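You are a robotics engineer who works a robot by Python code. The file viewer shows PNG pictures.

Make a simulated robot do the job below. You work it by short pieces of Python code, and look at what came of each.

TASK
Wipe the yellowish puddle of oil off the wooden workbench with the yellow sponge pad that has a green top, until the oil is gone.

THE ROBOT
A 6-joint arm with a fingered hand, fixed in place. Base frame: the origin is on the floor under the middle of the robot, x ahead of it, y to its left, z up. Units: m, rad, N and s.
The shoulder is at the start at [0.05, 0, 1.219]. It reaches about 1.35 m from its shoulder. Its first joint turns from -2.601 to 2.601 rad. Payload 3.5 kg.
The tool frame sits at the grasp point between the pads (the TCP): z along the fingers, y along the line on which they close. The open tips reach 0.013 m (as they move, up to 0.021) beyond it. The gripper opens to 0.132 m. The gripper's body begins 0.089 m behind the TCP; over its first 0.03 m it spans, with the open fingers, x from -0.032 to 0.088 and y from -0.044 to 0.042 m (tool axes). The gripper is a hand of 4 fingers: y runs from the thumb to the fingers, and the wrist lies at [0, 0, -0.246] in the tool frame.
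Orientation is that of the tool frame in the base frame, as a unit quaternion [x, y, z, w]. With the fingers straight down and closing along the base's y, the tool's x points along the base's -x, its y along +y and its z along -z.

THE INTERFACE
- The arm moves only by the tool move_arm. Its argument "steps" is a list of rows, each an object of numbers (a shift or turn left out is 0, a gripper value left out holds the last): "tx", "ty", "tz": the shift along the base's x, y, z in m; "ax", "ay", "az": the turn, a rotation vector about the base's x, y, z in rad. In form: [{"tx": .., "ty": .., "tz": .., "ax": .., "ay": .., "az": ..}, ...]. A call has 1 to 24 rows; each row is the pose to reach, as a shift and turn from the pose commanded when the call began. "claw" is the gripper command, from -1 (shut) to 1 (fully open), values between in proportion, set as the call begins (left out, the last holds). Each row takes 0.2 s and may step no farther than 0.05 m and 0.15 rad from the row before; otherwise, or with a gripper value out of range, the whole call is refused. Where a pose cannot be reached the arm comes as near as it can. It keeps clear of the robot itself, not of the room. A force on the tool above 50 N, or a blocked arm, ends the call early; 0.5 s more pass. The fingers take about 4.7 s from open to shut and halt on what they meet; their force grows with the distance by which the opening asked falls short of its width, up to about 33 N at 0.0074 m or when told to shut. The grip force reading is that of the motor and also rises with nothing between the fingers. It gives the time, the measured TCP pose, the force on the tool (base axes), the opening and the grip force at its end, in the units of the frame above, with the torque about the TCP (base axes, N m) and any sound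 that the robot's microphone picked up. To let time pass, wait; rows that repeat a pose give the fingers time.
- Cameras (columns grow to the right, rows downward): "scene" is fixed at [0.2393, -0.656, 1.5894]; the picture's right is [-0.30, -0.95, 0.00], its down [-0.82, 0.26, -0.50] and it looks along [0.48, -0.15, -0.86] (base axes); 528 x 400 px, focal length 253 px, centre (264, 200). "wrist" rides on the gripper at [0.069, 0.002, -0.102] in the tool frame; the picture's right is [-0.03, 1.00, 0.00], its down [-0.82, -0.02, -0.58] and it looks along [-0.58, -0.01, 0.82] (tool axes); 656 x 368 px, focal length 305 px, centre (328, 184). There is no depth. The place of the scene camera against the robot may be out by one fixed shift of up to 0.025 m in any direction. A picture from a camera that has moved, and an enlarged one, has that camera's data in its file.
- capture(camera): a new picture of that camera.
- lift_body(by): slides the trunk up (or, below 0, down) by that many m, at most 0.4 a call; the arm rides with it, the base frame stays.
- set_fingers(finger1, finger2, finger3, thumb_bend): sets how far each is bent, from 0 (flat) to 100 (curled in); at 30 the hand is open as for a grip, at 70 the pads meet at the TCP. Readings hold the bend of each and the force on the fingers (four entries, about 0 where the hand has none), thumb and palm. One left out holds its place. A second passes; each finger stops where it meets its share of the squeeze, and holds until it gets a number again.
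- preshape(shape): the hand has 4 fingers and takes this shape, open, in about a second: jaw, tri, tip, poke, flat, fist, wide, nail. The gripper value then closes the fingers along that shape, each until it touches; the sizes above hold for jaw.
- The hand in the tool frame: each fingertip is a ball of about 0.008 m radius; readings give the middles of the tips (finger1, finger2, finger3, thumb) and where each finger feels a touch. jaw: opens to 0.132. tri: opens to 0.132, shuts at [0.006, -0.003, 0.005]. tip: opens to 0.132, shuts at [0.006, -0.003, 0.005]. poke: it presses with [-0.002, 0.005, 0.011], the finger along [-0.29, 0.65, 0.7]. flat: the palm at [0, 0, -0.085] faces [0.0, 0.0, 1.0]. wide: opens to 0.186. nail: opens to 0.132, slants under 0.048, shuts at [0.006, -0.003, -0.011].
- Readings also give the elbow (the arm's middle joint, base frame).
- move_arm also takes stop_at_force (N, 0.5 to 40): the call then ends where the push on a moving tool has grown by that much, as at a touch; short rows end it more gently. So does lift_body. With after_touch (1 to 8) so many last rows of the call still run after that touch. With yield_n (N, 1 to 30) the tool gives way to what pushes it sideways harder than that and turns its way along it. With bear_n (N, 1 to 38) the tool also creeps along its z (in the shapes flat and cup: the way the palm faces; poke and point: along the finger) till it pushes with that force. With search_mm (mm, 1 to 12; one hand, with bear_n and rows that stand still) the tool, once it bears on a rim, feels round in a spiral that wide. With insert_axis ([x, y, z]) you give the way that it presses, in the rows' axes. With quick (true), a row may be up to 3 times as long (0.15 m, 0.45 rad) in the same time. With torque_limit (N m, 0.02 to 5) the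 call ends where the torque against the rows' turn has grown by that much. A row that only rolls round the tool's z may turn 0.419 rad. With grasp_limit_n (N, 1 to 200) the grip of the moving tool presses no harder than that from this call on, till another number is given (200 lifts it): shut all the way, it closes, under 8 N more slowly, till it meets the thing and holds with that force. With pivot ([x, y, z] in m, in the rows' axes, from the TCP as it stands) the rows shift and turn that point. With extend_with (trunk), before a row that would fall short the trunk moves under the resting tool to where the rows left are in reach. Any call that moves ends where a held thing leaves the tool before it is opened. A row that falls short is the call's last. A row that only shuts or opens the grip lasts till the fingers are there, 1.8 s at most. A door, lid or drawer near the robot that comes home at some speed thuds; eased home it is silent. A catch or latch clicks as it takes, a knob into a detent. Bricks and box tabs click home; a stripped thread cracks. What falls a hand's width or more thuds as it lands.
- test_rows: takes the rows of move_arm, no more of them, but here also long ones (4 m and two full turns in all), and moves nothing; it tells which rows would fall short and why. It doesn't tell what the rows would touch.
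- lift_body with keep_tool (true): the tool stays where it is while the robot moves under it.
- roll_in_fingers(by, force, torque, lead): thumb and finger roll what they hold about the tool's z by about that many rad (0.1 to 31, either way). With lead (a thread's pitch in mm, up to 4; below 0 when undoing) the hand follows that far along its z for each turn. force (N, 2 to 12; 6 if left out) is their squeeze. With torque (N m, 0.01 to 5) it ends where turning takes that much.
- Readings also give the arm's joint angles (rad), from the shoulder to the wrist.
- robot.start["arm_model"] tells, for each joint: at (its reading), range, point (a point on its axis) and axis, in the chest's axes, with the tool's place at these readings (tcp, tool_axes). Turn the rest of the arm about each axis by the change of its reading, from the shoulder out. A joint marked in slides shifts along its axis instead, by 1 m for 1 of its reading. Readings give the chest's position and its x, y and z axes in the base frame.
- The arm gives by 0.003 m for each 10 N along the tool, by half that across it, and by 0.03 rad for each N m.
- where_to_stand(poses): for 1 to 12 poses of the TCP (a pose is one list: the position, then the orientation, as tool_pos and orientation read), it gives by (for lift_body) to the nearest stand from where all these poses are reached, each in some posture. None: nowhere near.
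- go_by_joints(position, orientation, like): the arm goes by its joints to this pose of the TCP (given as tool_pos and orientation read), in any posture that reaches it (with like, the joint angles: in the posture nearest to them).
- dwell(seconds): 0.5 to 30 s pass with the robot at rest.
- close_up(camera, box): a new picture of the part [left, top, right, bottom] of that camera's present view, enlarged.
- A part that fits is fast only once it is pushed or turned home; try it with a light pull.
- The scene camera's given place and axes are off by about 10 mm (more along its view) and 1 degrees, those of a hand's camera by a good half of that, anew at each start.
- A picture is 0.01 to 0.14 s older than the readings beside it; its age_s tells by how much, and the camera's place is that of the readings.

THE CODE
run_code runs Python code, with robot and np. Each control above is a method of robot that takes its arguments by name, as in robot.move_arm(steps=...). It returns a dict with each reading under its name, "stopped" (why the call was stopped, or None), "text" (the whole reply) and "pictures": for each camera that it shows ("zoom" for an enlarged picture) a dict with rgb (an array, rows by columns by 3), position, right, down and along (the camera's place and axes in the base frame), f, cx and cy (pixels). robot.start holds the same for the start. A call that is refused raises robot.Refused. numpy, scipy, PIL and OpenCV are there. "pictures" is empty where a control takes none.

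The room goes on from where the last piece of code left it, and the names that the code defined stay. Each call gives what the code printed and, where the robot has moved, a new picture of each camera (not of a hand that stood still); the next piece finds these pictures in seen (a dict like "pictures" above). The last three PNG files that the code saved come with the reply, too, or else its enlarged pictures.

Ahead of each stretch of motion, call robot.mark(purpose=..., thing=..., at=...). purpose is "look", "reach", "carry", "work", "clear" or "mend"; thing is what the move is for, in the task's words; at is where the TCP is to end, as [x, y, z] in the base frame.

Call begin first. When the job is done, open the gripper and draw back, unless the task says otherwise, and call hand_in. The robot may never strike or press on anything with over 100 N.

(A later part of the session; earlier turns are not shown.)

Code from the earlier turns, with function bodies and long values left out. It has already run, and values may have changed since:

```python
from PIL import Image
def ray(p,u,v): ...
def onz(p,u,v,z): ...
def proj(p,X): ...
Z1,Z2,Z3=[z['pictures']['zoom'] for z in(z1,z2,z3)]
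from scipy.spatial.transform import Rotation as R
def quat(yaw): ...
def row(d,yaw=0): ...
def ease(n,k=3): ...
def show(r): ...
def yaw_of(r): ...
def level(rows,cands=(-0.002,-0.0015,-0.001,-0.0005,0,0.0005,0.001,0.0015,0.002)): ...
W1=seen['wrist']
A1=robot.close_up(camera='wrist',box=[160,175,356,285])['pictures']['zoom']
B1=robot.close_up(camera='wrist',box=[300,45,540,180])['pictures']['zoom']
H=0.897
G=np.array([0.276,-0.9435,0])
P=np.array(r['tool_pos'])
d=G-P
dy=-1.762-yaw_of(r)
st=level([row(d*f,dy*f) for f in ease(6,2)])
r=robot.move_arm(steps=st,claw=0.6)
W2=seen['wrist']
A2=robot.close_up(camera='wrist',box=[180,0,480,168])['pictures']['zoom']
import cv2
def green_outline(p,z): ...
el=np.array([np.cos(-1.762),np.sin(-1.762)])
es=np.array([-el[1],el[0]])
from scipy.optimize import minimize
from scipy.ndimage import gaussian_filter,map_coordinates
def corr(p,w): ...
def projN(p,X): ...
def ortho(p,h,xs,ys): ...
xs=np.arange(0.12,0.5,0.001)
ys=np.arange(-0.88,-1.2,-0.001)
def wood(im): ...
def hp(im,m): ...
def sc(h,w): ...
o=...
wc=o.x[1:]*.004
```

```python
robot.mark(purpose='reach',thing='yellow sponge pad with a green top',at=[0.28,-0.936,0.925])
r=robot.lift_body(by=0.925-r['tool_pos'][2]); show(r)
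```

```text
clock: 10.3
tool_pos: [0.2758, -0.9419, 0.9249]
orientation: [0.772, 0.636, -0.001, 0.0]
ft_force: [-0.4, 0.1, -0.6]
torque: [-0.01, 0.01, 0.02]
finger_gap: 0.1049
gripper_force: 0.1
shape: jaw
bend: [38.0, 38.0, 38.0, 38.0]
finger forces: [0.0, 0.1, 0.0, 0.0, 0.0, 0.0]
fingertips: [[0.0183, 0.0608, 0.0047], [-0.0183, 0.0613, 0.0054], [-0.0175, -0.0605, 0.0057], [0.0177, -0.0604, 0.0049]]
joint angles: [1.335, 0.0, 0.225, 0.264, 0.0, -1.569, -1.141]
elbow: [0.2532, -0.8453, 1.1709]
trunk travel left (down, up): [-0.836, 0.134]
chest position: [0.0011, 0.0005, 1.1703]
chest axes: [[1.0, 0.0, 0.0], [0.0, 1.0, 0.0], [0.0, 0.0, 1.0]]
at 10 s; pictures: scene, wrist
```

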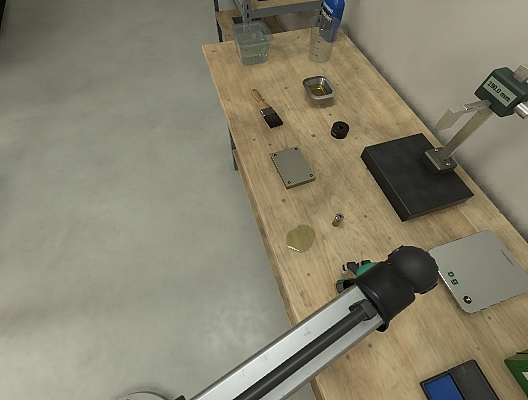

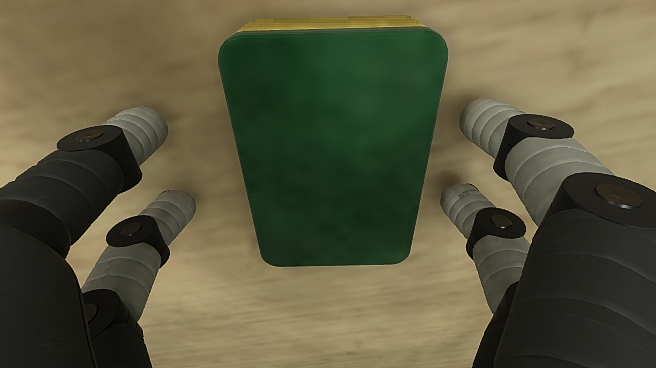

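```python
W3=seen['wrist']
for z in (0.93,0.935,0.94):
    oo=green_outline(corr(W3,wc),z)-np.array(r['tool_pos'][:2])
    print(z,np.array([(oo@el).min(),(oo@el).max(),(oo@es).min(),(oo@es).max()]))
d=np.append(-0.007*el+0.005*es,0)
st=level([row(d*f) for f in (0.4,0.8,1,1,1,1,1,1,1,1)])
r=robot.move_arm(steps=st,claw=-1,grasp_limit_n=20); show(r)
```

```text
0.93 [-0.0547  0.0461 -0.0299  0.0387]
0.935 [-0.0555  0.0401 -0.0282  0.0369]
0.94 [-0.0562  0.034  -0.0265  0.035 ]
ok dz [-0.002, -0.0015, -0.001, -0.0005, 0, 0.0005, 0.001, 0.0015, 0.002]
clock: 12.7
tool_pos: [0.2833, -0.9375, 0.925]
orientation: [0.772, 0.636, -0.001, 0.0]
ft_force: [-0.2, 0.3, 0.5]
mean force: [-0.05, -0.05, -0.18]
torque: [0.02, 0.02, 0.02]
finger_gap: 0.0557
gripper_force: 0.1
shape: jaw
bend: [54.0, 53.0, 53.0, 53.0]
finger forces: [0.0, 0.0, 0.0, 0.1, 0.0, 0.0]
fingertips: [[0.018, 0.0327, 0.0064], [-0.0182, 0.0351, 0.0054], [-0.0175, -0.036, 0.0057], [0.0173, -0.037, 0.0056]]
joint angles: [1.326, 0.0, 0.223, 0.262, 0.0, -1.569, -1.133]
elbow: [0.2577, -0.8422, 1.1726]
joints allow a turn about the tool's z of: [4.014, -1.745]
trunk travel left (down, up): [-0.836, 0.134]
chest position: [0.0011, 0.0005, 1.1703]
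chest axes: [[1.0, 0.0, 0.0], [0.0, 1.0, 0.0], [0.0, 0.0, 1.0]]
at 13 s; pictures: scene, wrist
```

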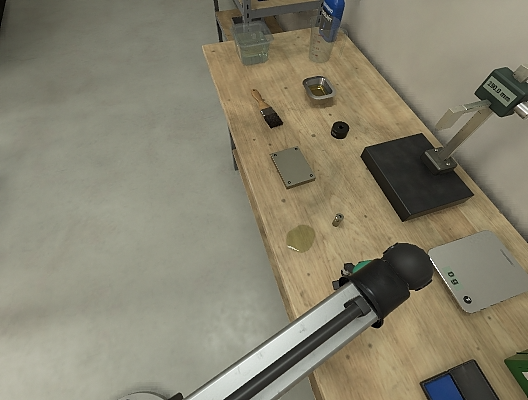

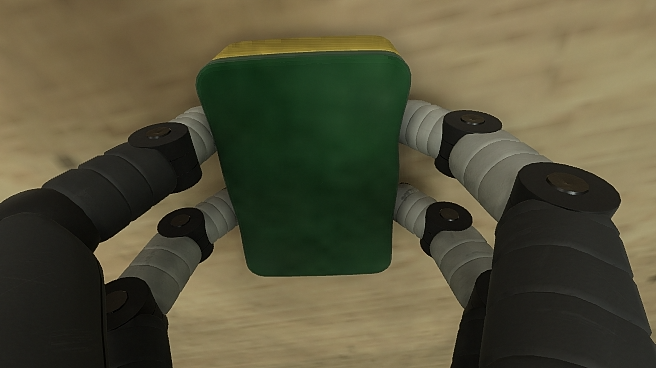

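```python
r=robot.dwell(seconds=0.5); show(r)
```

```text
clock: 13.2
tool_pos: [0.2834, -0.9375, 0.9251]
orientation: [0.772, 0.636, -0.001, 0.0]
ft_force: [0.4, -0.3, 1.0]
mean force: [-0.05, 0.07, 0.68]
torque: [0.02, -0.02, 0.01]
finger_gap: 0.0502
gripper_force: 0.0
shape: jaw
bend: [55.0, 54.0, 51.0, 55.0]
finger forces: [0.0, 0.0, 0.1, 0.0, 0.1, 0.0]
fingertips: [[0.0183, 0.0336, 0.006], [-0.0177, 0.0337, 0.0062], [-0.0176, -0.0374, 0.0065], [0.0185, -0.0342, 0.0057]]
joint angles: [1.326, 0.0, 0.223, 0.262, 0.0, -1.569, -1.133]
elbow: [0.2577, -0.8422, 1.1726]
trunk travel left (down, up): [-0.836, 0.134]
chest position: [0.0011, 0.0006, 1.1703]
chest axes: [[1.0, 0.0, 0.0], [0.0, 1.0, -0.0001], [0.0, 0.0001, 1.0]]
at 13 s; pictures: scene, wrist
```

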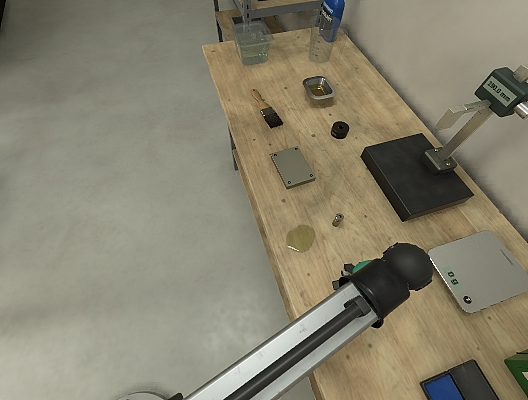

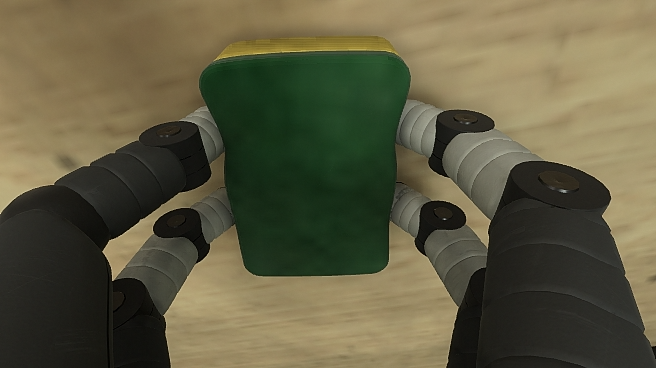

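```python
c=robot.capture(camera='wrist'); print(c['text'])
z=robot.close_up(camera='wrist',box=[100,20,540,290])
z=robot.close_up(camera='scene',box=[315,245,403,311])
```

```text
taken
at 13 s; pictures: 111_zoom.png, 112_zoom.png
```

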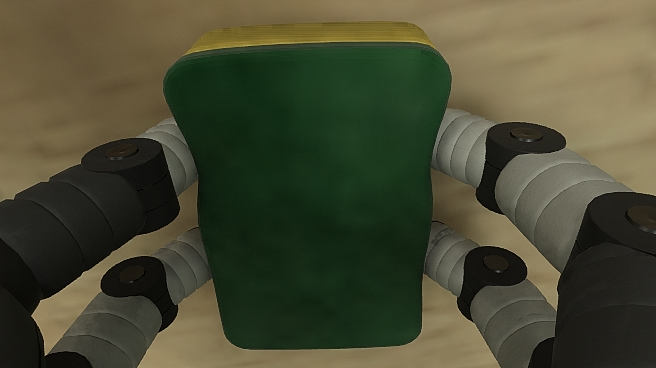

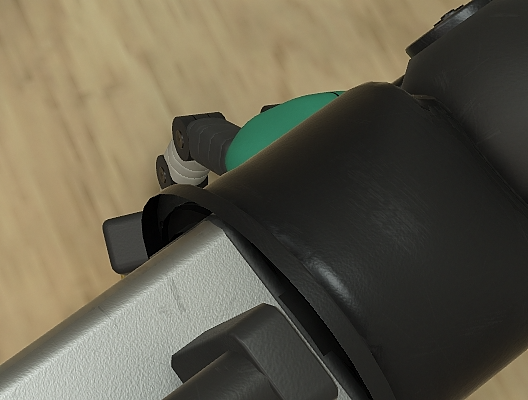

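```python
H=0.906; Pgrasp=np.array(r['tool_pos']); W4=seen['wrist']
pud=np.array([onz(corr(B1,wc),u,v,H) for u,v in[(271,190),(290,140),(345,78),(410,43),(470,53),(520,78),(541,130),(541,245),(490,300),(430,331),(375,318),(305,280),(277,235)]])
print(pud.min(0),pud.max(0),'socket',onz(corr(W2,wc),598,66,H),onz(corr(W1,wc),460,222,H))
robot.mark(purpose='carry',thing='yellow sponge pad with a green top',at=[0.378,-0.86,0.922])
r=robot.lift_body(by=0.02); show(r)
if r['stopped'] is None and r['finger_gap']>0.03:
    d=np.array([0.378,-0.86,0])-np.array(r['tool_pos']); d[2]=0; dy=-np.pi/2-yaw_of(r)
    r=robot.move_arm(steps=level([row(d*f,dy*f) for f in ease(6,2)])); show(r)
```

```text
[ 0.4218 -0.9072  0.906 ] [ 0.5015 -0.8143  0.906 ] socket [ 0.4743 -0.974   0.906 ] [ 0.475  -0.9759  0.906 ]
clock: 14.1
tool_pos: [0.284, -0.9368, 0.9446]
orientation: [0.772, 0.636, -0.001, 0.0]
ft_force: [-0.5, 0.1, 0.1]
torque: [0.0, -0.02, 0.0]
finger_gap: 0.0559
gripper_force: 0.1
shape: jaw
bend: [58.0, 57.0, 49.0, 51.0]
finger forces: [0.1, 0.0, 0.0, 0.0, 0.0, 0.1]
fingertips: [[0.0183, 0.0269, 0.0062], [-0.0183, 0.0284, 0.0058], [-0.018, -0.0426, 0.0042], [0.0184, -0.0402, 0.0047]]
joint angles: [1.326, 0.0, 0.223, 0.262, 0.0, -1.569, -1.133]
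elbow: [0.2598, -0.8404, 1.189]
trunk travel left (down, up): [-0.856, 0.114]
chest position: [-0.0004, -0.0005, 1.1915]
chest axes: [[1.0, 0.0, 0.0], [0.0, 1.0, 0.0], [0.0, 0.0, 1.0]]
ok dz [-0.0015, -0.001, -0.0005, 0, 0.0005, 0.001, 0.0015, 0.002]
clock: 16.0
tool_pos: [0.3771, -0.8588, 0.9447]
orientation: [0.709, 0.705, -0.001, -0.001]
ft_force: [1.1, 0.3, 0.3]
torque: [0.02, -0.02, 0.0]
finger_gap: 0.0569
gripper_force: 0.1
shape: jaw
bend: [65.0, 65.0, 42.0, 47.0]
finger forces: [0.1, 0.0, 0.0, 0.1, 0.0, 0.1]
fingertips: [[0.0176, 0.0151, 0.0068], [-0.0184, 0.0147, 0.0074], [-0.018, -0.0544, 0.0048], [0.0174, -0.049, 0.0051]]
joint angles: [1.206, 0.0, 0.201, 0.239, -0.002, -1.573, -1.201]
elbow: [0.3421, -0.7661, 1.1919]
joints allow a turn about the tool's z of: [4.189, -1.745]
trunk travel left (down, up): [-0.856, 0.114]
chest position: [-0.0003, -0.0005, 1.1915]
chest axes: [[1.0, 0.0, 0.0], [0.0, 1.0, 0.0], [0.0, 0.0, 1.0]]
at 16 s; pictures: scene, wrist
```

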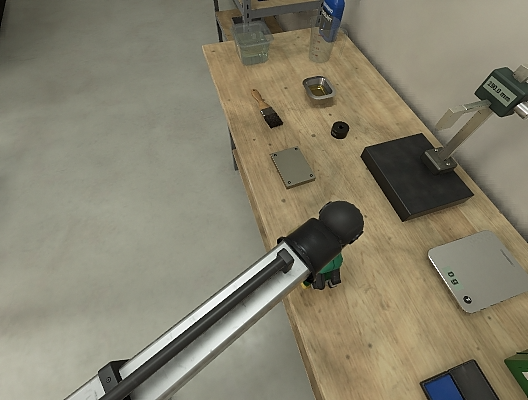

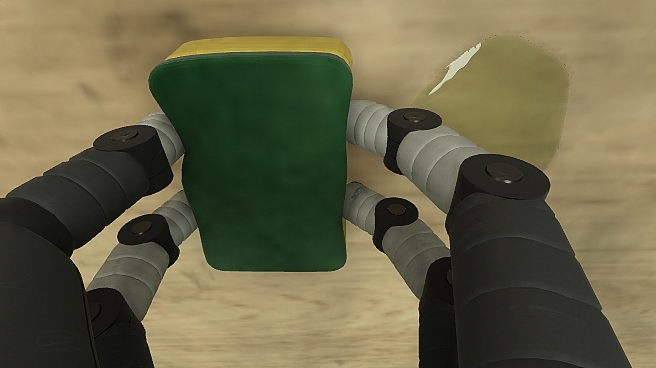

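```python
robot.mark(purpose='work',thing='yellowish puddle of oil',at=[0.377,-0.859,0.924])
r=robot.lift_body(by=-0.020,stop_at_force=4); show(r)
r=robot.move_arm(steps=[row([0,0,0])],claw=0.044/0.066-1); show(r)
```

```text
clock: 17.7
tool_pos: [0.3776, -0.8601, 0.9305]
orientation: [0.709, 0.705, -0.001, -0.001]
ft_force: [0.9, -0.7, 2.4]
torque: [0.01, 0.05, -0.01]
finger_gap: 0.0308
gripper_force: 20.1
shape: jaw
bend: [75.0, 75.0, 53.0, 54.0]
finger forces: [0.1, 0.0, 0.1, 0.1, 0.0, 0.0]
fingertips: [[0.0182, -0.0029, 0.0034], [-0.0178, -0.0054, 0.002], [-0.0177, -0.036, 0.0043], [0.0179, -0.034, 0.0052]]
joint angles: [1.206, 0.0, 0.201, 0.239, -0.003, -1.573, -1.201]
elbow: [0.3421, -0.7628, 1.1788]
trunk travel left (down, up): [-0.842, 0.128]
chest position: [0.0, 0.0004, 1.1763]
chest axes: [[1.0, 0.0, 0.0001], [0.0, 1.0, -0.0002], [-0.0001, 0.0002, 1.0]]
stopped: the force on the tool changed by as much as was asked; the commanded pose is now the measured one
clock: 19.2
tool_pos: [0.3776, -0.8602, 0.9302]
orientation: [0.709, 0.705, -0.001, -0.001]
ft_force: [0.7, 0.4, -0.1]
mean force: [-0.14, -0.17, 1.11]
torque: [0.0, -0.02, 0.03]
finger_gap: 0.0338
gripper_force: 5.6
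shape: jaw
bend: [65.0, 65.0, 63.0, 60.0]
finger forces: [0.0, 0.1, 0.0, 0.0, 0.1, 0.0]
fingertips: [[0.0181, 0.0172, 0.0025], [-0.0182, 0.0178, 0.0026], [-0.0186, -0.0214, 0.0033], [0.0178, -0.0218, 0.0041]]
joint angles: [1.206, 0.0, 0.201, 0.239, -0.002, -1.573, -1.201]
elbow: [0.3433, -0.7681, 1.1779]
joints allow a turn about the tool's z of: [4.189, -1.745]
trunk travel left (down, up): [-0.842, 0.128]
chest position: [0.0001, 0.0002, 1.1762]
chest axes: [[1.0, 0.0, 0.0], [0.0, 1.0, 0.0], [0.0, 0.0, 1.0]]
at 19 s; pictures: scene, wrist
```

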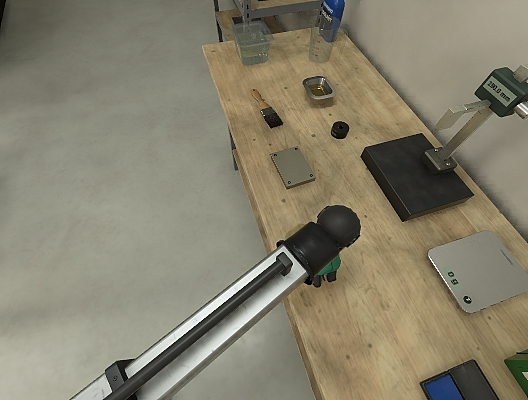

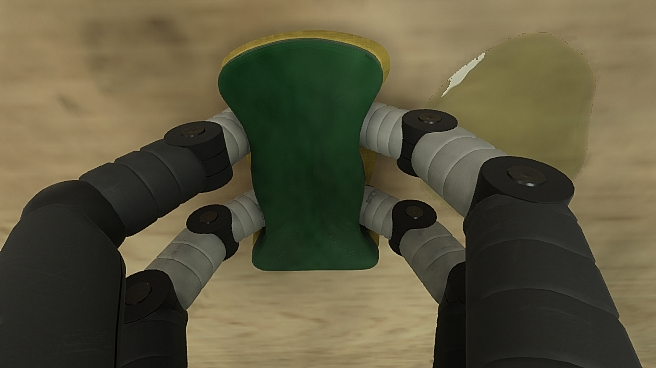

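```python
r=robot.dwell(seconds=0.5); show(r)
z=robot.close_up(camera='wrist',box=[100,20,540,290])
z=robot.close_up(camera='scene',box=[280,240,368,306])
```

```text
clock: 20.4
tool_pos: [0.3776, -0.8602, 0.9302]
orientation: [0.709, 0.705, -0.001, -0.001]
ft_force: [-0.4, -0.4, 0.5]
mean force: [0.08, 0.07, -0.17]
torque: [-0.01, -0.01, -0.01]
finger_gap: 0.0362
gripper_force: 1.4
shape: jaw
bend: [59.0, 58.0, 57.0, 59.0]
finger forces: [0.0, 0.0, 0.0, 0.0, 0.0, 0.0]
fingertips: [[0.0186, 0.0265, 0.006], [-0.0177, 0.0266, 0.0065], [-0.0176, -0.0295, 0.006], [0.0171, -0.0281, 0.0059]]
joint angles: [1.206, 0.0, 0.201, 0.239, -0.002, -1.573, -1.201]
elbow: [0.3433, -0.7681, 1.1779]
trunk travel left (down, up): [-0.842, 0.128]
chest position: [0.0001, 0.0002, 1.1762]
chest axes: [[1.0, 0.0, 0.0], [0.0, 1.0, 0.0], [0.0, 0.0, 1.0]]
at 20 s; pictures: scene, wrist, 129_zoom.png, 130_zoom.png
```

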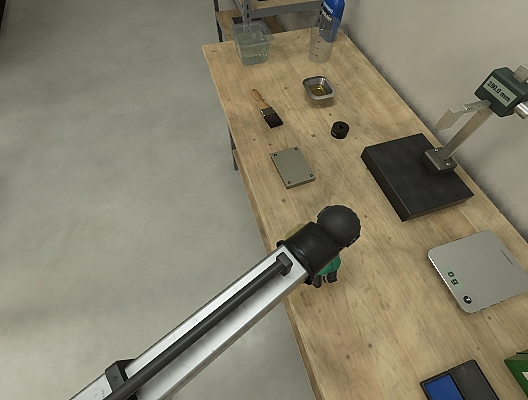

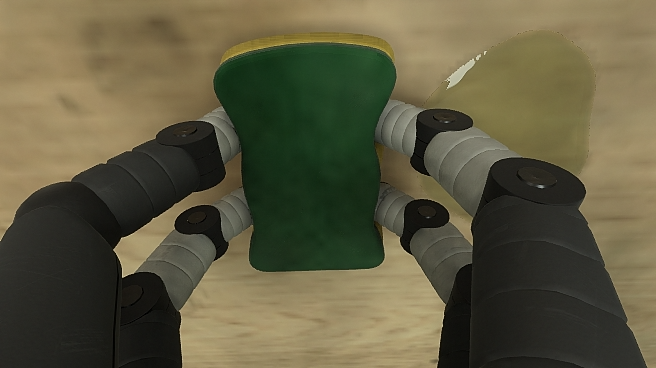

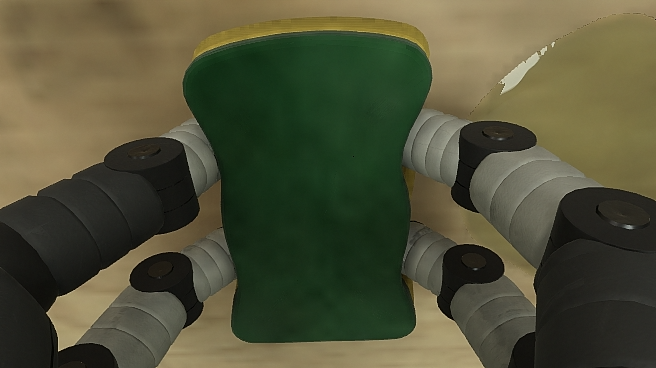

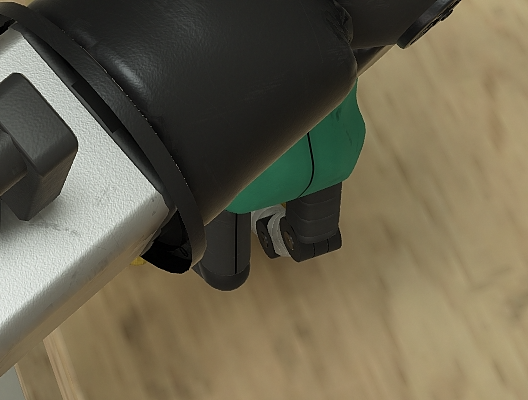

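```python
r=robot.lift_body(by=-0.008,stop_at_force=5); show(r)
```

```text
clock: 21.6
tool_pos: [0.3763, -0.8576, 0.9233]
orientation: [0.709, 0.705, -0.001, -0.001]
ft_force: [0.1, 0.1, 3.6]
torque: [0.01, -0.02, -0.03]
finger_gap: 0.0375
gripper_force: 0.5
shape: jaw
bend: [58.0, 58.0, 56.0, 58.0]
finger forces: [0.0, 0.0, 0.0, 0.0, 0.0, 0.0]
fingertips: [[0.0184, 0.0268, 0.0062], [-0.0177, 0.0266, 0.0065], [-0.0179, -0.0308, 0.0057], [0.0183, -0.0289, 0.0062]]
joint angles: [1.206, 0.0, 0.201, 0.239, -0.002, -1.573, -1.201]
elbow: [0.3442, -0.7654, 1.1698]
trunk travel left (down, up): [-0.835, 0.135]
chest position: [0.0002, -0.0002, 1.1704]
chest axes: [[1.0, 0.0, 0.0001], [0.0, 1.0, -0.0003], [-0.0001, 0.0003, 1.0]]
stopped: the force on the tool changed by as much as was asked; the commanded pose is now the measured one
at 22 s; pictures: scene, wrist
```

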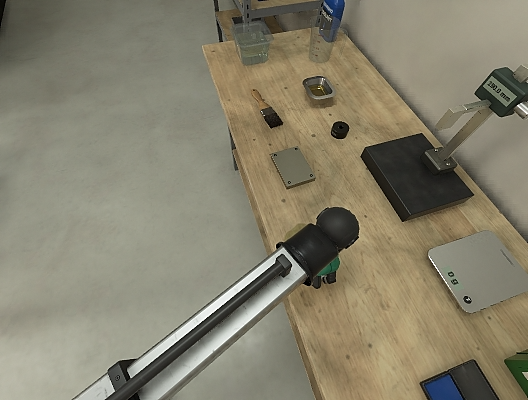

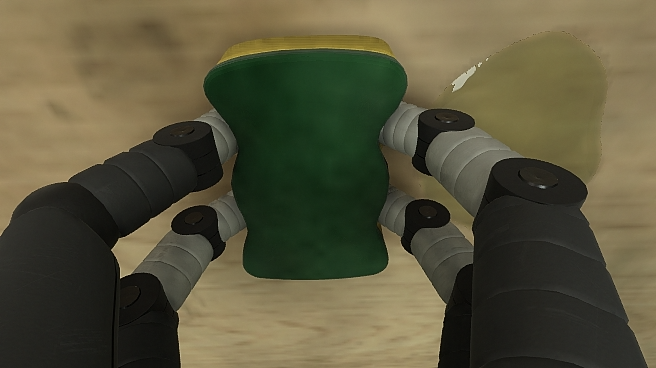

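```python
robot.mark(purpose='work',thing='yellowish puddle of oil',at=[0.545,-0.861,0.923])
d=np.array([0.545,-0.861,0])-np.array(r['tool_pos']); d[2]=0
r=robot.move_arm(steps=level([row(d*f) for f in ease(16,2)])); show(r)
```

```text
ok dz [-0.0015, -0.001, -0.0005, 0, 0.0005, 0.001, 0.0015]
clock: 25.1
tool_pos: [0.5456, -0.863, 0.9235]
orientation: [0.709, 0.705, -0.001, -0.002]
ft_force: [-2.4, 0.7, 2.3]
torque: [-0.02, 0.06, -0.02]
finger_gap: 0.0374
gripper_force: 0.5
shape: jaw
bend: [58.0, 58.0, 56.0, 58.0]
finger forces: [0.0, 0.1, 0.0, 0.1, 0.0, 0.0]
fingertips: [[0.0184, 0.0268, 0.0062], [-0.0177, 0.0266, 0.0065], [-0.0179, -0.0308, 0.0057], [0.0183, -0.0289, 0.0062]]
joint angles: [1.049, 0.0, 0.241, 0.276, -0.003, -1.574, -1.044]
elbow: [0.4951, -0.7754, 1.1686]
joints allow a turn about the tool's z of: [4.014, -1.92]
trunk travel left (down, up): [-0.835, 0.135]
chest position: [-0.0, -0.0003, 1.1704]
chest axes: [[1.0, 0.0, 0.0002], [0.0, 1.0, -0.0002], [-0.0002, 0.0002, 1.0]]
at 25 s; pictures: scene, wrist
```

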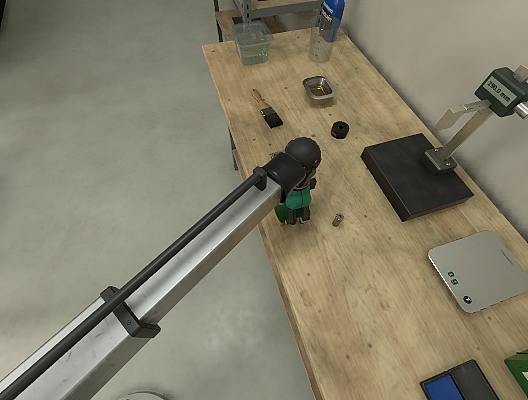

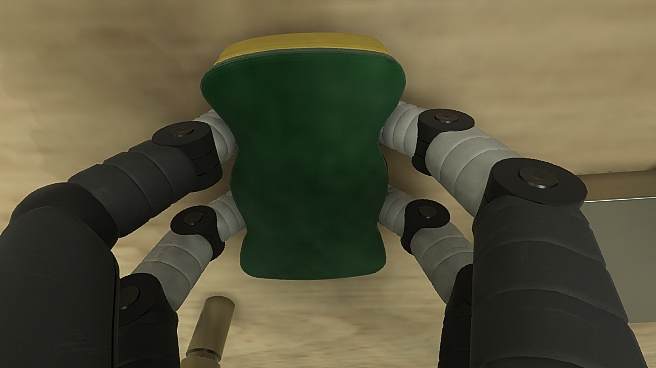

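```python
Z5=robot.close_up(camera='scene',box=[275,205,355,265])['pictures']['zoom']
Z6=robot.close_up(camera='wrist',box=[0,0,328,220])['pictures']['zoom']
def cmp(a,b,name):
    A=a['rgb'].astype(float);B=b['rgb'].astype(float)
    def yel(x):
        x=gaussian_filter(x,(2,2,0)); return x[...,2]/(x[...,1]+1)
    ya,yb=yel(A),yel(B)
    f=lambda y:np.repeat(np.clip((y-0.55)/0.25*255,0,255)[...,None],3,-1)
    Image.fromarray(np.vstack([np.hstack([A,B]),np.hstack([f(ya),f(yb)])]).astype('u1')).save(name)
cmp(Z3,Z5,'cmp.png'); Image.fromarray(Z6['rgb']).save('w.png')
```

```text
at 25 s; pictures: cmp.png, w.png
```

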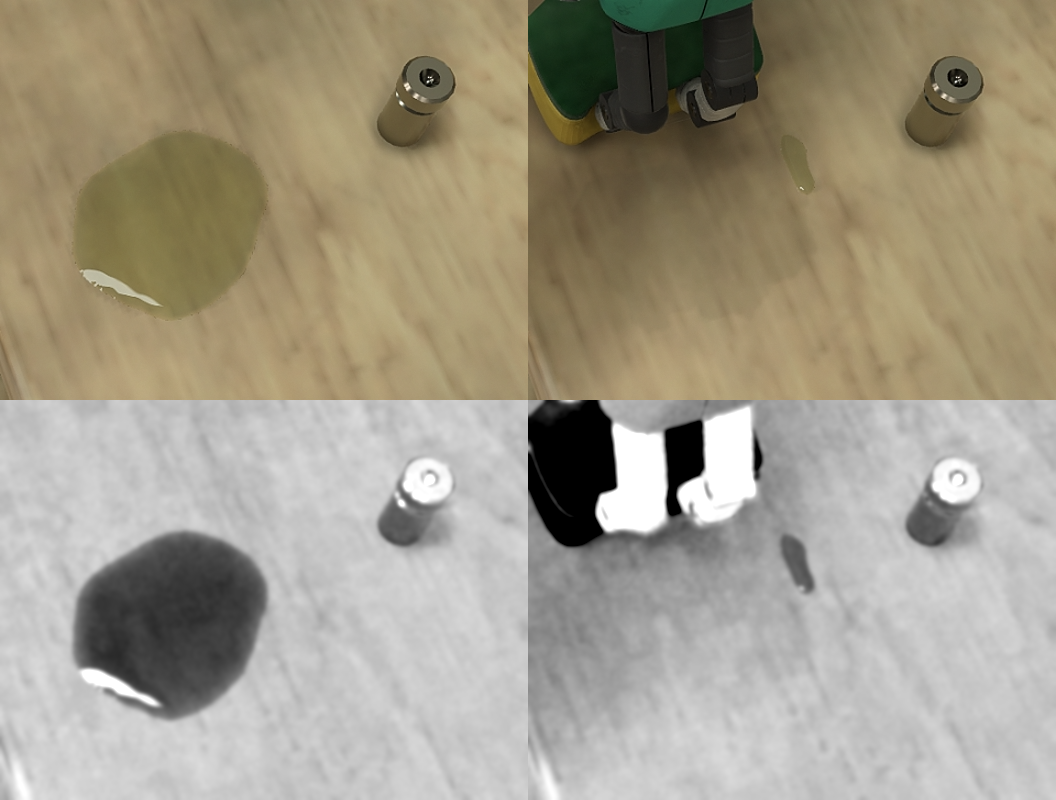

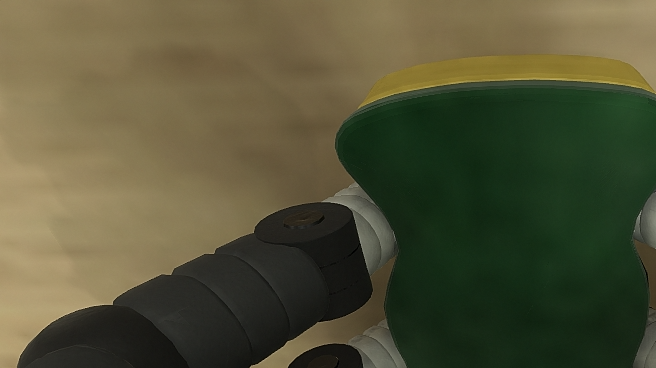

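```python
off=np.array([0.4745,-0.975,H])-onz(Z3,400,125,H); print(off,[onz(Z5,u,v,H)+off for u,v in[(262,135),(280,192),(279,150)]])
robot.mark(purpose='work',thing='yellowish puddle of oil',at=[0.38,-0.884,0.923])
P=np.array([0.545,-0.861,0])
pts=[(0.545,-0.866),(0.543,-0.875),(0.537,-0.882)]+[(x,-0.884) for x in np.linspace(0.527,0.392,13)]+[(0.384,-0.884),(0.38,-0.884)]
r=robot.move_arm(steps=level([row(np.array([x,y,0])-P) for x,y in pts])); show(r)
Z7=robot.close_up(camera='wrist',box=[328,0,656,220])['pictures']['zoom']
```

```text
[-0.0054 -0.0212  0.    ] [array([ 0.4884, -0.9137,  0.906 ]), array([ 0.4607, -0.9105,  0.906 ]), array([ 0.4794, -0.9181,  0.906 ])]
ok dz [-0.002, -0.0015, -0.001, -0.0005, 0, 0.0005, 0.001]
clock: 29.0
tool_pos: [0.3831, -0.8852, 0.9236]
orientation: [0.709, 0.705, 0.001, 0.001]
ft_force: [0.9, -0.6, 2.5]
torque: [-0.01, -0.03, 0.02]
finger_gap: 0.0376
gripper_force: 0.9
shape: jaw
bend: [58.0, 58.0, 56.0, 58.0]
finger forces: [0.0, 0.0, 0.0, 0.0, 0.0, 0.1]
fingertips: [[0.0184, 0.0268, 0.0062], [-0.0177, 0.0266, 0.0065], [-0.0179, -0.0308, 0.0057], [0.0183, -0.0289, 0.0062]]
joint angles: [1.211, 0.0, 0.216, 0.25, 0.002, -1.571, -1.208]
elbow: [0.3465, -0.7922, 1.1691]
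joints allow a turn about the tool's z of: [4.189, -1.745]
trunk travel left (down, up): [-0.835, 0.135]
chest position: [0.0003, -0.0002, 1.1704]
chest axes: [[1.0, 0.0, 0.0], [0.0, 1.0, -0.0002], [0.0, 0.0002, 1.0]]
at 29 s; pictures: scene, wrist, 157_zoom.png
```

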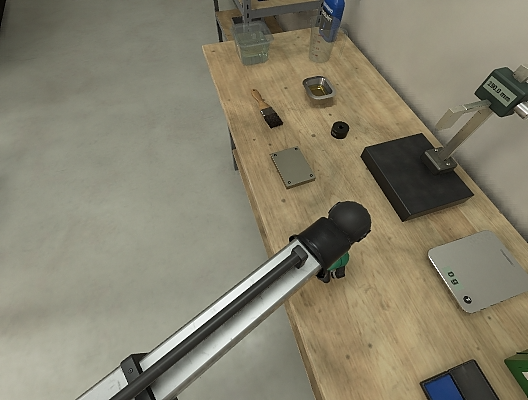

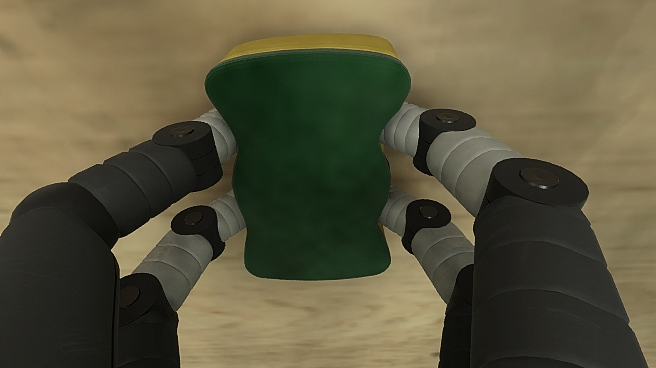

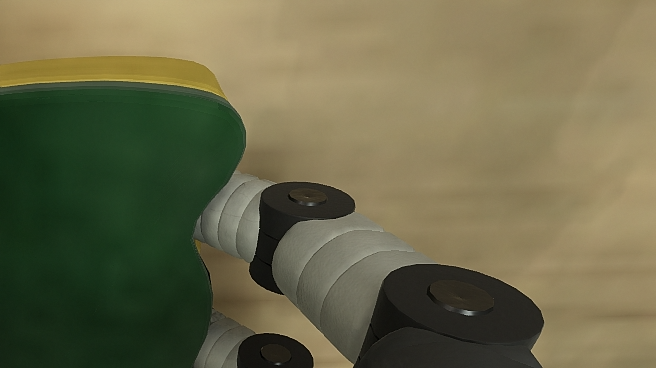

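```python
Z8=robot.close_up(camera='scene',box=[275,205,355,265])['pictures']['zoom']
cmp(Z3,Z8,'cmp.png')
def stretch(im,lo,hi): return np.clip((im.astype(float)-lo)/(hi-lo)*255,0,255).astype('u1')
Z9=robot.close_up(camera='scene',box=[255,180,343,246])['pictures']['zoom']
Image.fromarray(np.hstack([stretch(Z5['rgb'],70,180),stretch(Z8['rgb'],70,180)])).save('st.png')
Image.fromarray(Z9['rgb']).save('far.png')
```

```text
at 29 s; pictures: cmp.png, st.png, far.png
```

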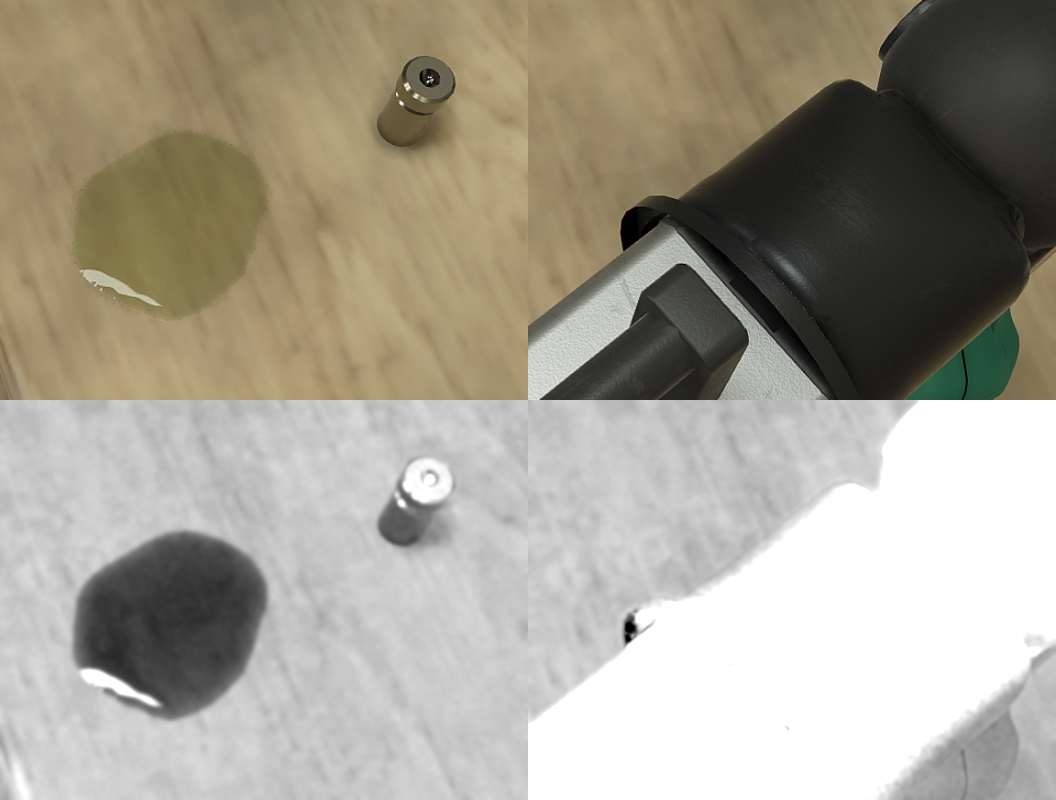

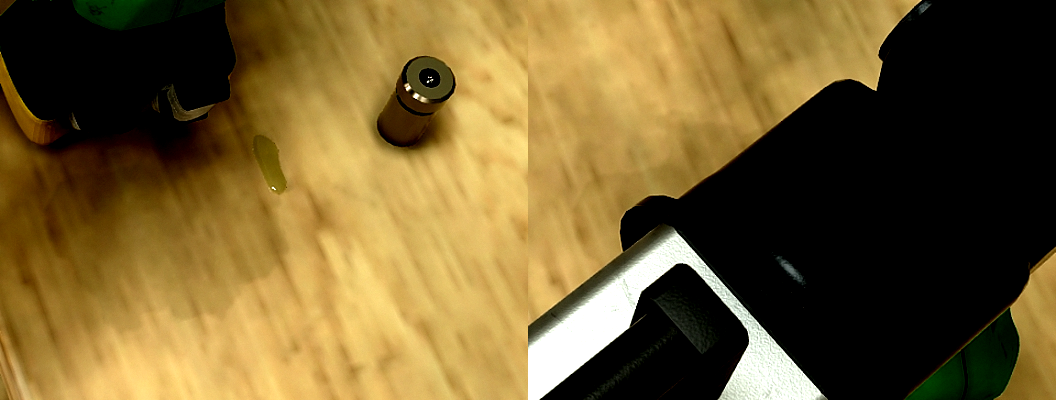

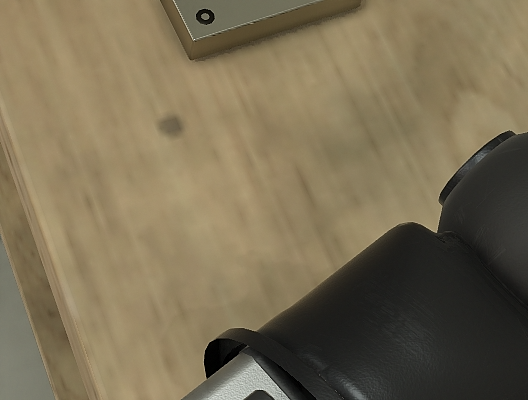

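```python
def ratio(a,b):
    A=gaussian_filter(a['rgb'].astype(float).mean(-1),1.5);B=gaussian_filter(b['rgb'].astype(float).mean(-1),1.5); return B/A
q1,q2=ratio(Z3,Z5),ratio(Z3,Z8)
Image.fromarray(np.hstack([stretch(q1,0.75,1.1),stretch(q2,0.75,1.1)])).save('st.png')
print(q1[310:345:2,130].round(2)); print(q1[290:335:2,220].round(2)); print(q2[90:150:2,140].round(2))
w=robot.close_up(camera='wrist',box=[380,0,656,300])['pictures']['zoom']
Image.fromarray(stretch(w['rgb'],70,190)).save('w.png')
```

```text
[0.93 0.91 0.9  0.9  0.89 0.89 0.89 0.89 0.89 0.9  0.91 0.93 0.95 0.96
 0.96 0.96 0.97 0.97]
[1.14 1.12 1.08 1.05 1.02 0.99 0.97 0.95 0.94 0.94 0.94 0.94 0.94 0.95
 0.96 0.97 0.99 0.99 1.   1.   1.   1.   1.  ]
[1.   1.   1.   1.   1.   1.   0.99 0.99 0.99 0.99 0.98 0.97 0.95 0.94
 0.94 0.94 0.94 0.94 0.94 0.95 0.95 0.95 0.95 0.95 0.94 0.95 0.96 0.99
 1.05 1.1 ]
at 29 s; pictures: st.png, w.png
```

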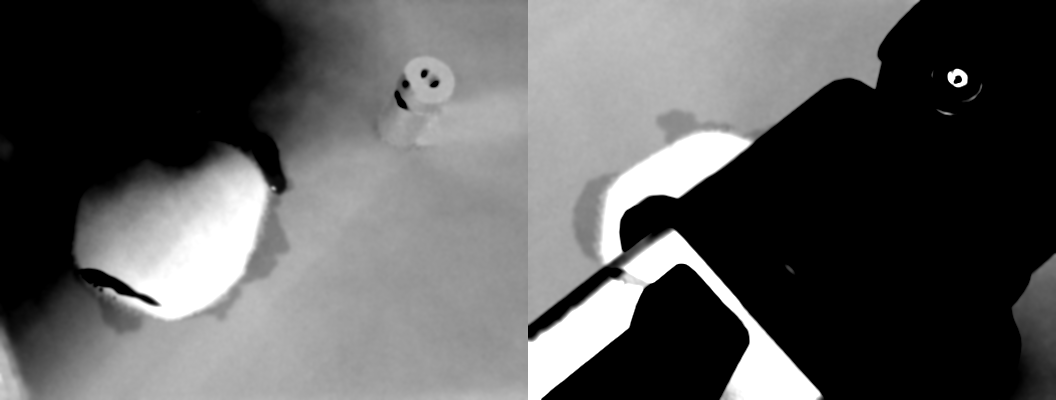

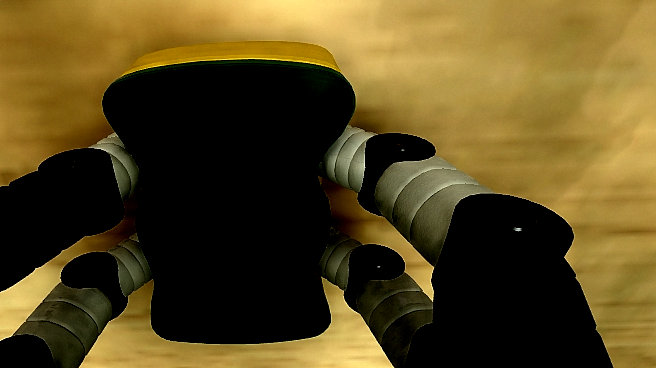

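```python
print([onz(Z3,u,v,H)+off for u,v in[(45,220),(145,110),(125,332),(290,245)]])
robot.mark(purpose='work',thing='yellowish puddle of oil',at=[0.55,-0.84,0.921])
r=robot.lift_body(by=-0.0025,stop_at_force=8); show(r)
P=np.array(r['tool_pos']); P[2]=0
pts=[(0.381,-0.878),(0.380,-0.867),(0.381,-0.856),(0.385,-0.846),(0.393,-0.841)]+[(x,-0.84) for x in np.linspace(0.404,0.538,13)]+[(0.546,-0.84),(0.55,-0.84)]
if r['ft_force'][2]<14:
    r=robot.move_arm(steps=level([row(np.array([x,y,0])-P) for x,y in pts])); show(r)
    Z10=robot.close_up(camera='scene',box=[275,205,355,265])['pictures']['zoom']
    q3=ratio(Z3,Z10);q4=ratio(Z5,Z10)
    cmp(Z5,Z10,'cmp.png')
    Image.fromarray(np.hstack([stretch(q3,0.75,1.1),stretch(q4,0.85,1.15)])).save('st.png')
```

```text
[array([ 0.479 , -0.8073,  0.906 ]), array([ 0.5156, -0.8681,  0.906 ]), array([ 0.4216, -0.8228,  0.906 ]), array([ 0.4366, -0.9048,  0.906 ])]
clock: 29.7
tool_pos: [0.3817, -0.885, 0.9211]
orientation: [0.709, 0.705, 0.001, 0.001]
ft_force: [2.6, 0.6, 6.6]
torque: [0.01, -0.04, 0.01]
finger_gap: 0.0379
gripper_force: 0.7
shape: jaw
bend: [58.0, 58.0, 56.0, 58.0]
finger forces: [0.0, 0.1, 0.0, 0.1, 0.1, 0.0]
fingertips: [[0.0184, 0.0268, 0.0062], [-0.0177, 0.0278, 0.0057], [-0.0179, -0.0308, 0.0057], [0.0183, -0.0289, 0.0062]]
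joint angles: [1.211, 0.0, 0.216, 0.25, 0.002, -1.571, -1.208]
elbow: [0.3472, -0.7915, 1.1681]
trunk travel left (down, up): [-0.833, 0.137]
chest position: [0.0011, -0.0003, 1.1683]
chest axes: [[1.0, 0.0, 0.0001], [0.0, 1.0, -0.0005], [-0.0001, 0.0005, 1.0]]
ok dz [-0.002, -0.0015, -0.001, -0.0005, 0, 0.0005, 0.001]
clock: 34.0
tool_pos: [0.5471, -0.8412, 0.9216]
orientation: [0.71, 0.705, -0.002, -0.002]
ft_force: [-3.4, 0.5, 4.7]
torque: [0.0, 0.06, 0.01]
finger_gap: 0.0382
gripper_force: 0.7
shape: jaw
bend: [59.0, 58.0, 56.0, 58.0]
finger forces: [0.0, 0.0, 0.0, 0.1, 0.0, 0.1]
fingertips: [[0.0176, 0.0262, 0.006], [-0.0178, 0.0271, 0.0062], [-0.0177, -0.0325, 0.0058], [0.0183, -0.0289, 0.0062]]
joint angles: [1.035, 0.0, 0.234, 0.265, -0.003, -1.574, -1.028]
elbow: [0.4983, -0.7528, 1.1669]
joints allow a turn about the tool's z of: [4.014, -1.92]
trunk travel left (down, up): [-0.833, 0.137]
chest position: [0.0008, -0.0005, 1.1681]
chest axes: [[1.0, 0.0, 0.0004], [0.0, 1.0, -0.0003], [-0.0004, 0.0003, 1.0]]
at 34 s; pictures: scene, wrist, cmp.png, st.png
```

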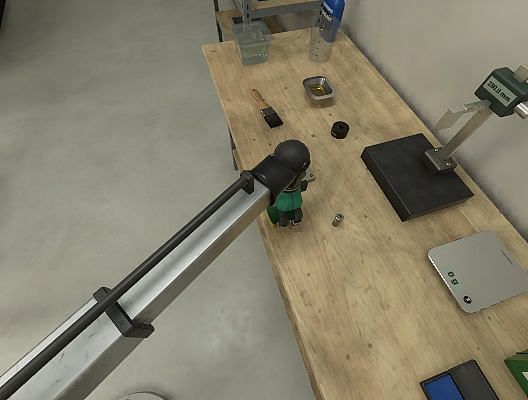

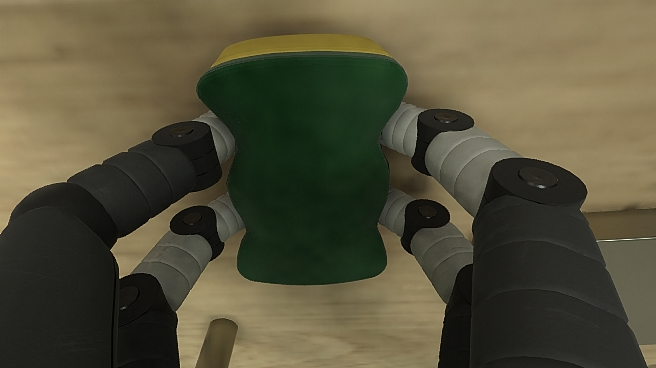

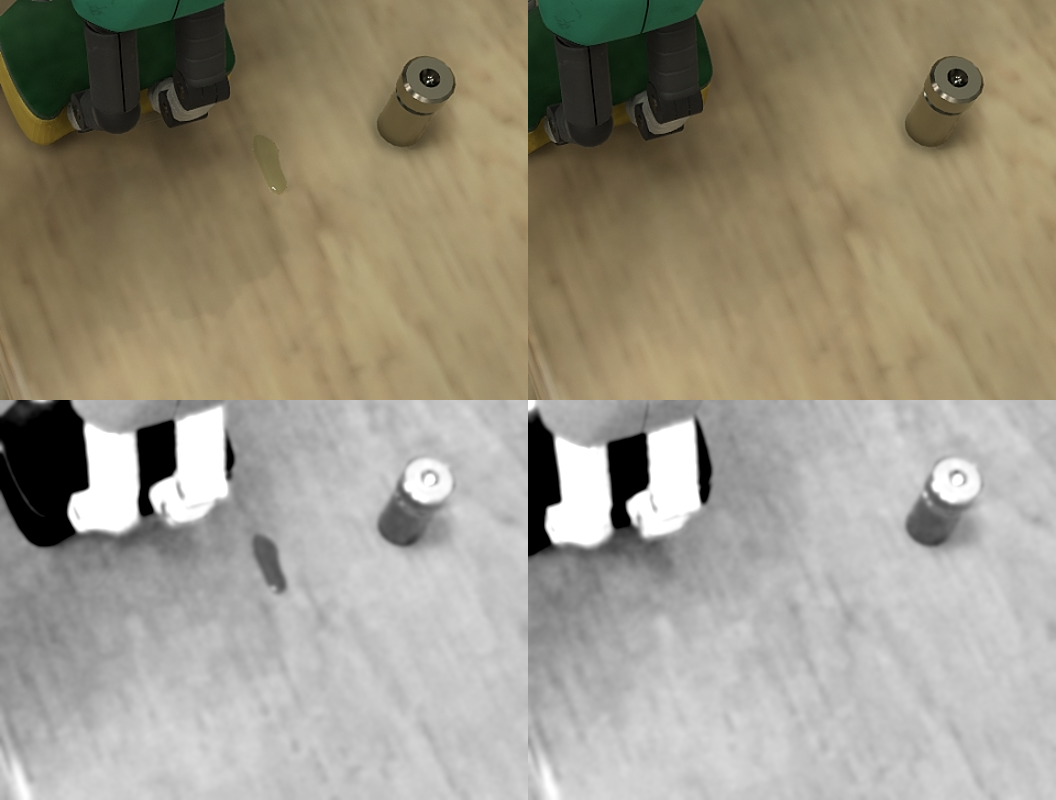

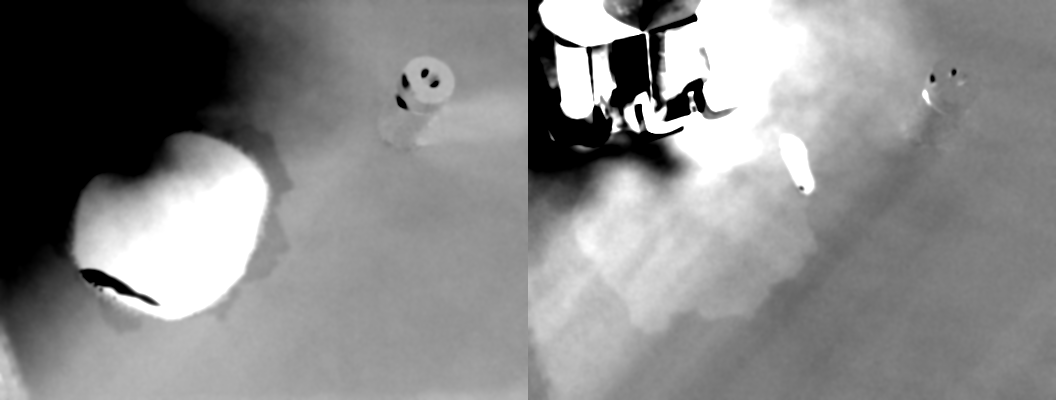

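```python
print(q3[310:345:2,130].round(2)); print(q3[290:335:2,220].round(2)); print(q3[245,255:305:2].round(2)); print(q3[165,262:305:2].round(2))
robot.mark(purpose='work',thing='yellowish puddle of oil',at=[0.38,-0.876,0.921])
P=np.array([0.549,-0.84,0])
pts=[(0.549,-0.846),(0.548,-0.857),(0.544,-0.867),(0.537,-0.874)]+[(x,-0.876) for x in np.linspace(0.526,0.392,13)]+[(0.384,-0.876),(0.38,-0.876)]
r=robot.move_arm(steps=level([row(np.array([x,y,0])-P) for x,y in pts])); show(r)
Z11=robot.close_up(camera='scene',box=[275,205,355,265])['pictures']['zoom']
q5=ratio(Z3,Z11); print(q5[90:150:2,140].round(2)); print(q2[220,30:80:2].round(2));print(q5[220,30:80:2].round(2))
Image.fromarray(np.hstack([stretch(q2,0.85,1.1),stretch(q5,0.85,1.1)])).save('st.png')
Image.fromarray(robot.close_up(camera='scene',box=[255,180,343,246])['pictures']['zoom']['rgb']).save('far.png')
```

```text
[1.   0.98 0.96 0.96 0.95 0.95 0.94 0.94 0.95 0.95 0.96 0.97 0.98 0.98
 0.98 0.98 0.98 0.99]
[1.18 1.15 1.11 1.08 1.05 1.02 1.   0.97 0.97 0.97 0.97 0.97 0.96 0.96
 0.97 0.98 0.98 0.99 0.99 0.99 0.99 0.99 1.  ]
[1.04 0.99 0.97 0.95 0.95 0.95 0.95 0.95 0.95 0.95 0.95 0.95 0.95 0.95
 0.94 0.94 0.95 0.96 0.97 0.97 0.97 0.97 0.97 0.97 0.97]
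[0.91 0.89 0.89 0.9  0.9  0.9  0.9  0.9  0.9  0.91 0.91 0.93 0.94 0.95
 0.96 0.96 0.96 0.96 0.96 0.96 0.97 0.97]
ok dz [-0.0015, -0.001, -0.0005, 0, 0.0005, 0.001, 0.0015]
clock: 38.2
tool_pos: [0.3817, -0.8762, 0.9222]
orientation: [0.708, 0.706, 0.001, 0.001]
ft_force: [1.9, 0.8, 3.7]
torque: [0.04, -0.07, 0.02]
finger_gap: 0.0378
gripper_force: 0.8
shape: jaw
bend: [58.0, 57.0, 56.0, 58.0]
finger forces: [0.0, 0.0, 0.0, 0.0, 0.0, 0.0]
fingertips: [[0.0183, 0.0283, 0.0061], [-0.0185, 0.0281, 0.0058], [-0.0179, -0.0299, 0.0061], [0.0183, -0.0289, 0.0062]]
joint angles: [1.21, 0.0, 0.213, 0.244, 0.002, -1.571, -1.204]
elbow: [0.3487, -0.782, 1.1712]
joints allow a turn about the tool's z of: [4.189, -1.745]
trunk travel left (down, up): [-0.833, 0.137]
chest position: [0.0012, -0.0005, 1.1687]
chest axes: [[1.0, 0.0, 0.0], [0.0, 1.0, -0.0004], [0.0, 0.0004, 1.0]]
[1.   1.   1.   1.   1.   1.   1.   1.   1.   0.99 0.99 0.98 0.97 0.97
 0.97 0.97 0.97 0.97 0.97 0.97 0.97 0.97 0.97 0.97 0.97 0.97 0.98 1.01
 1.06 1.11]
[0.98 0.98 0.98 0.98 0.98 0.98 0.98 0.96 0.94 0.94 0.93 0.93 0.93 0.93
 0.93 0.93 0.93 0.93 0.94 0.95 0.97 0.99 1.04 1.09 1.14]
[0.98 0.98 0.98 0.98 0.98 0.98 0.98 0.97 0.96 0.96 0.95 0.95 0.96 0.96
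 0.95 0.95 0.95 0.95 0.96 0.97 0.93 0.81 0.65 0.55 0.5 ]
at 38 s; pictures: scene, wrist, st.png, far.png
```

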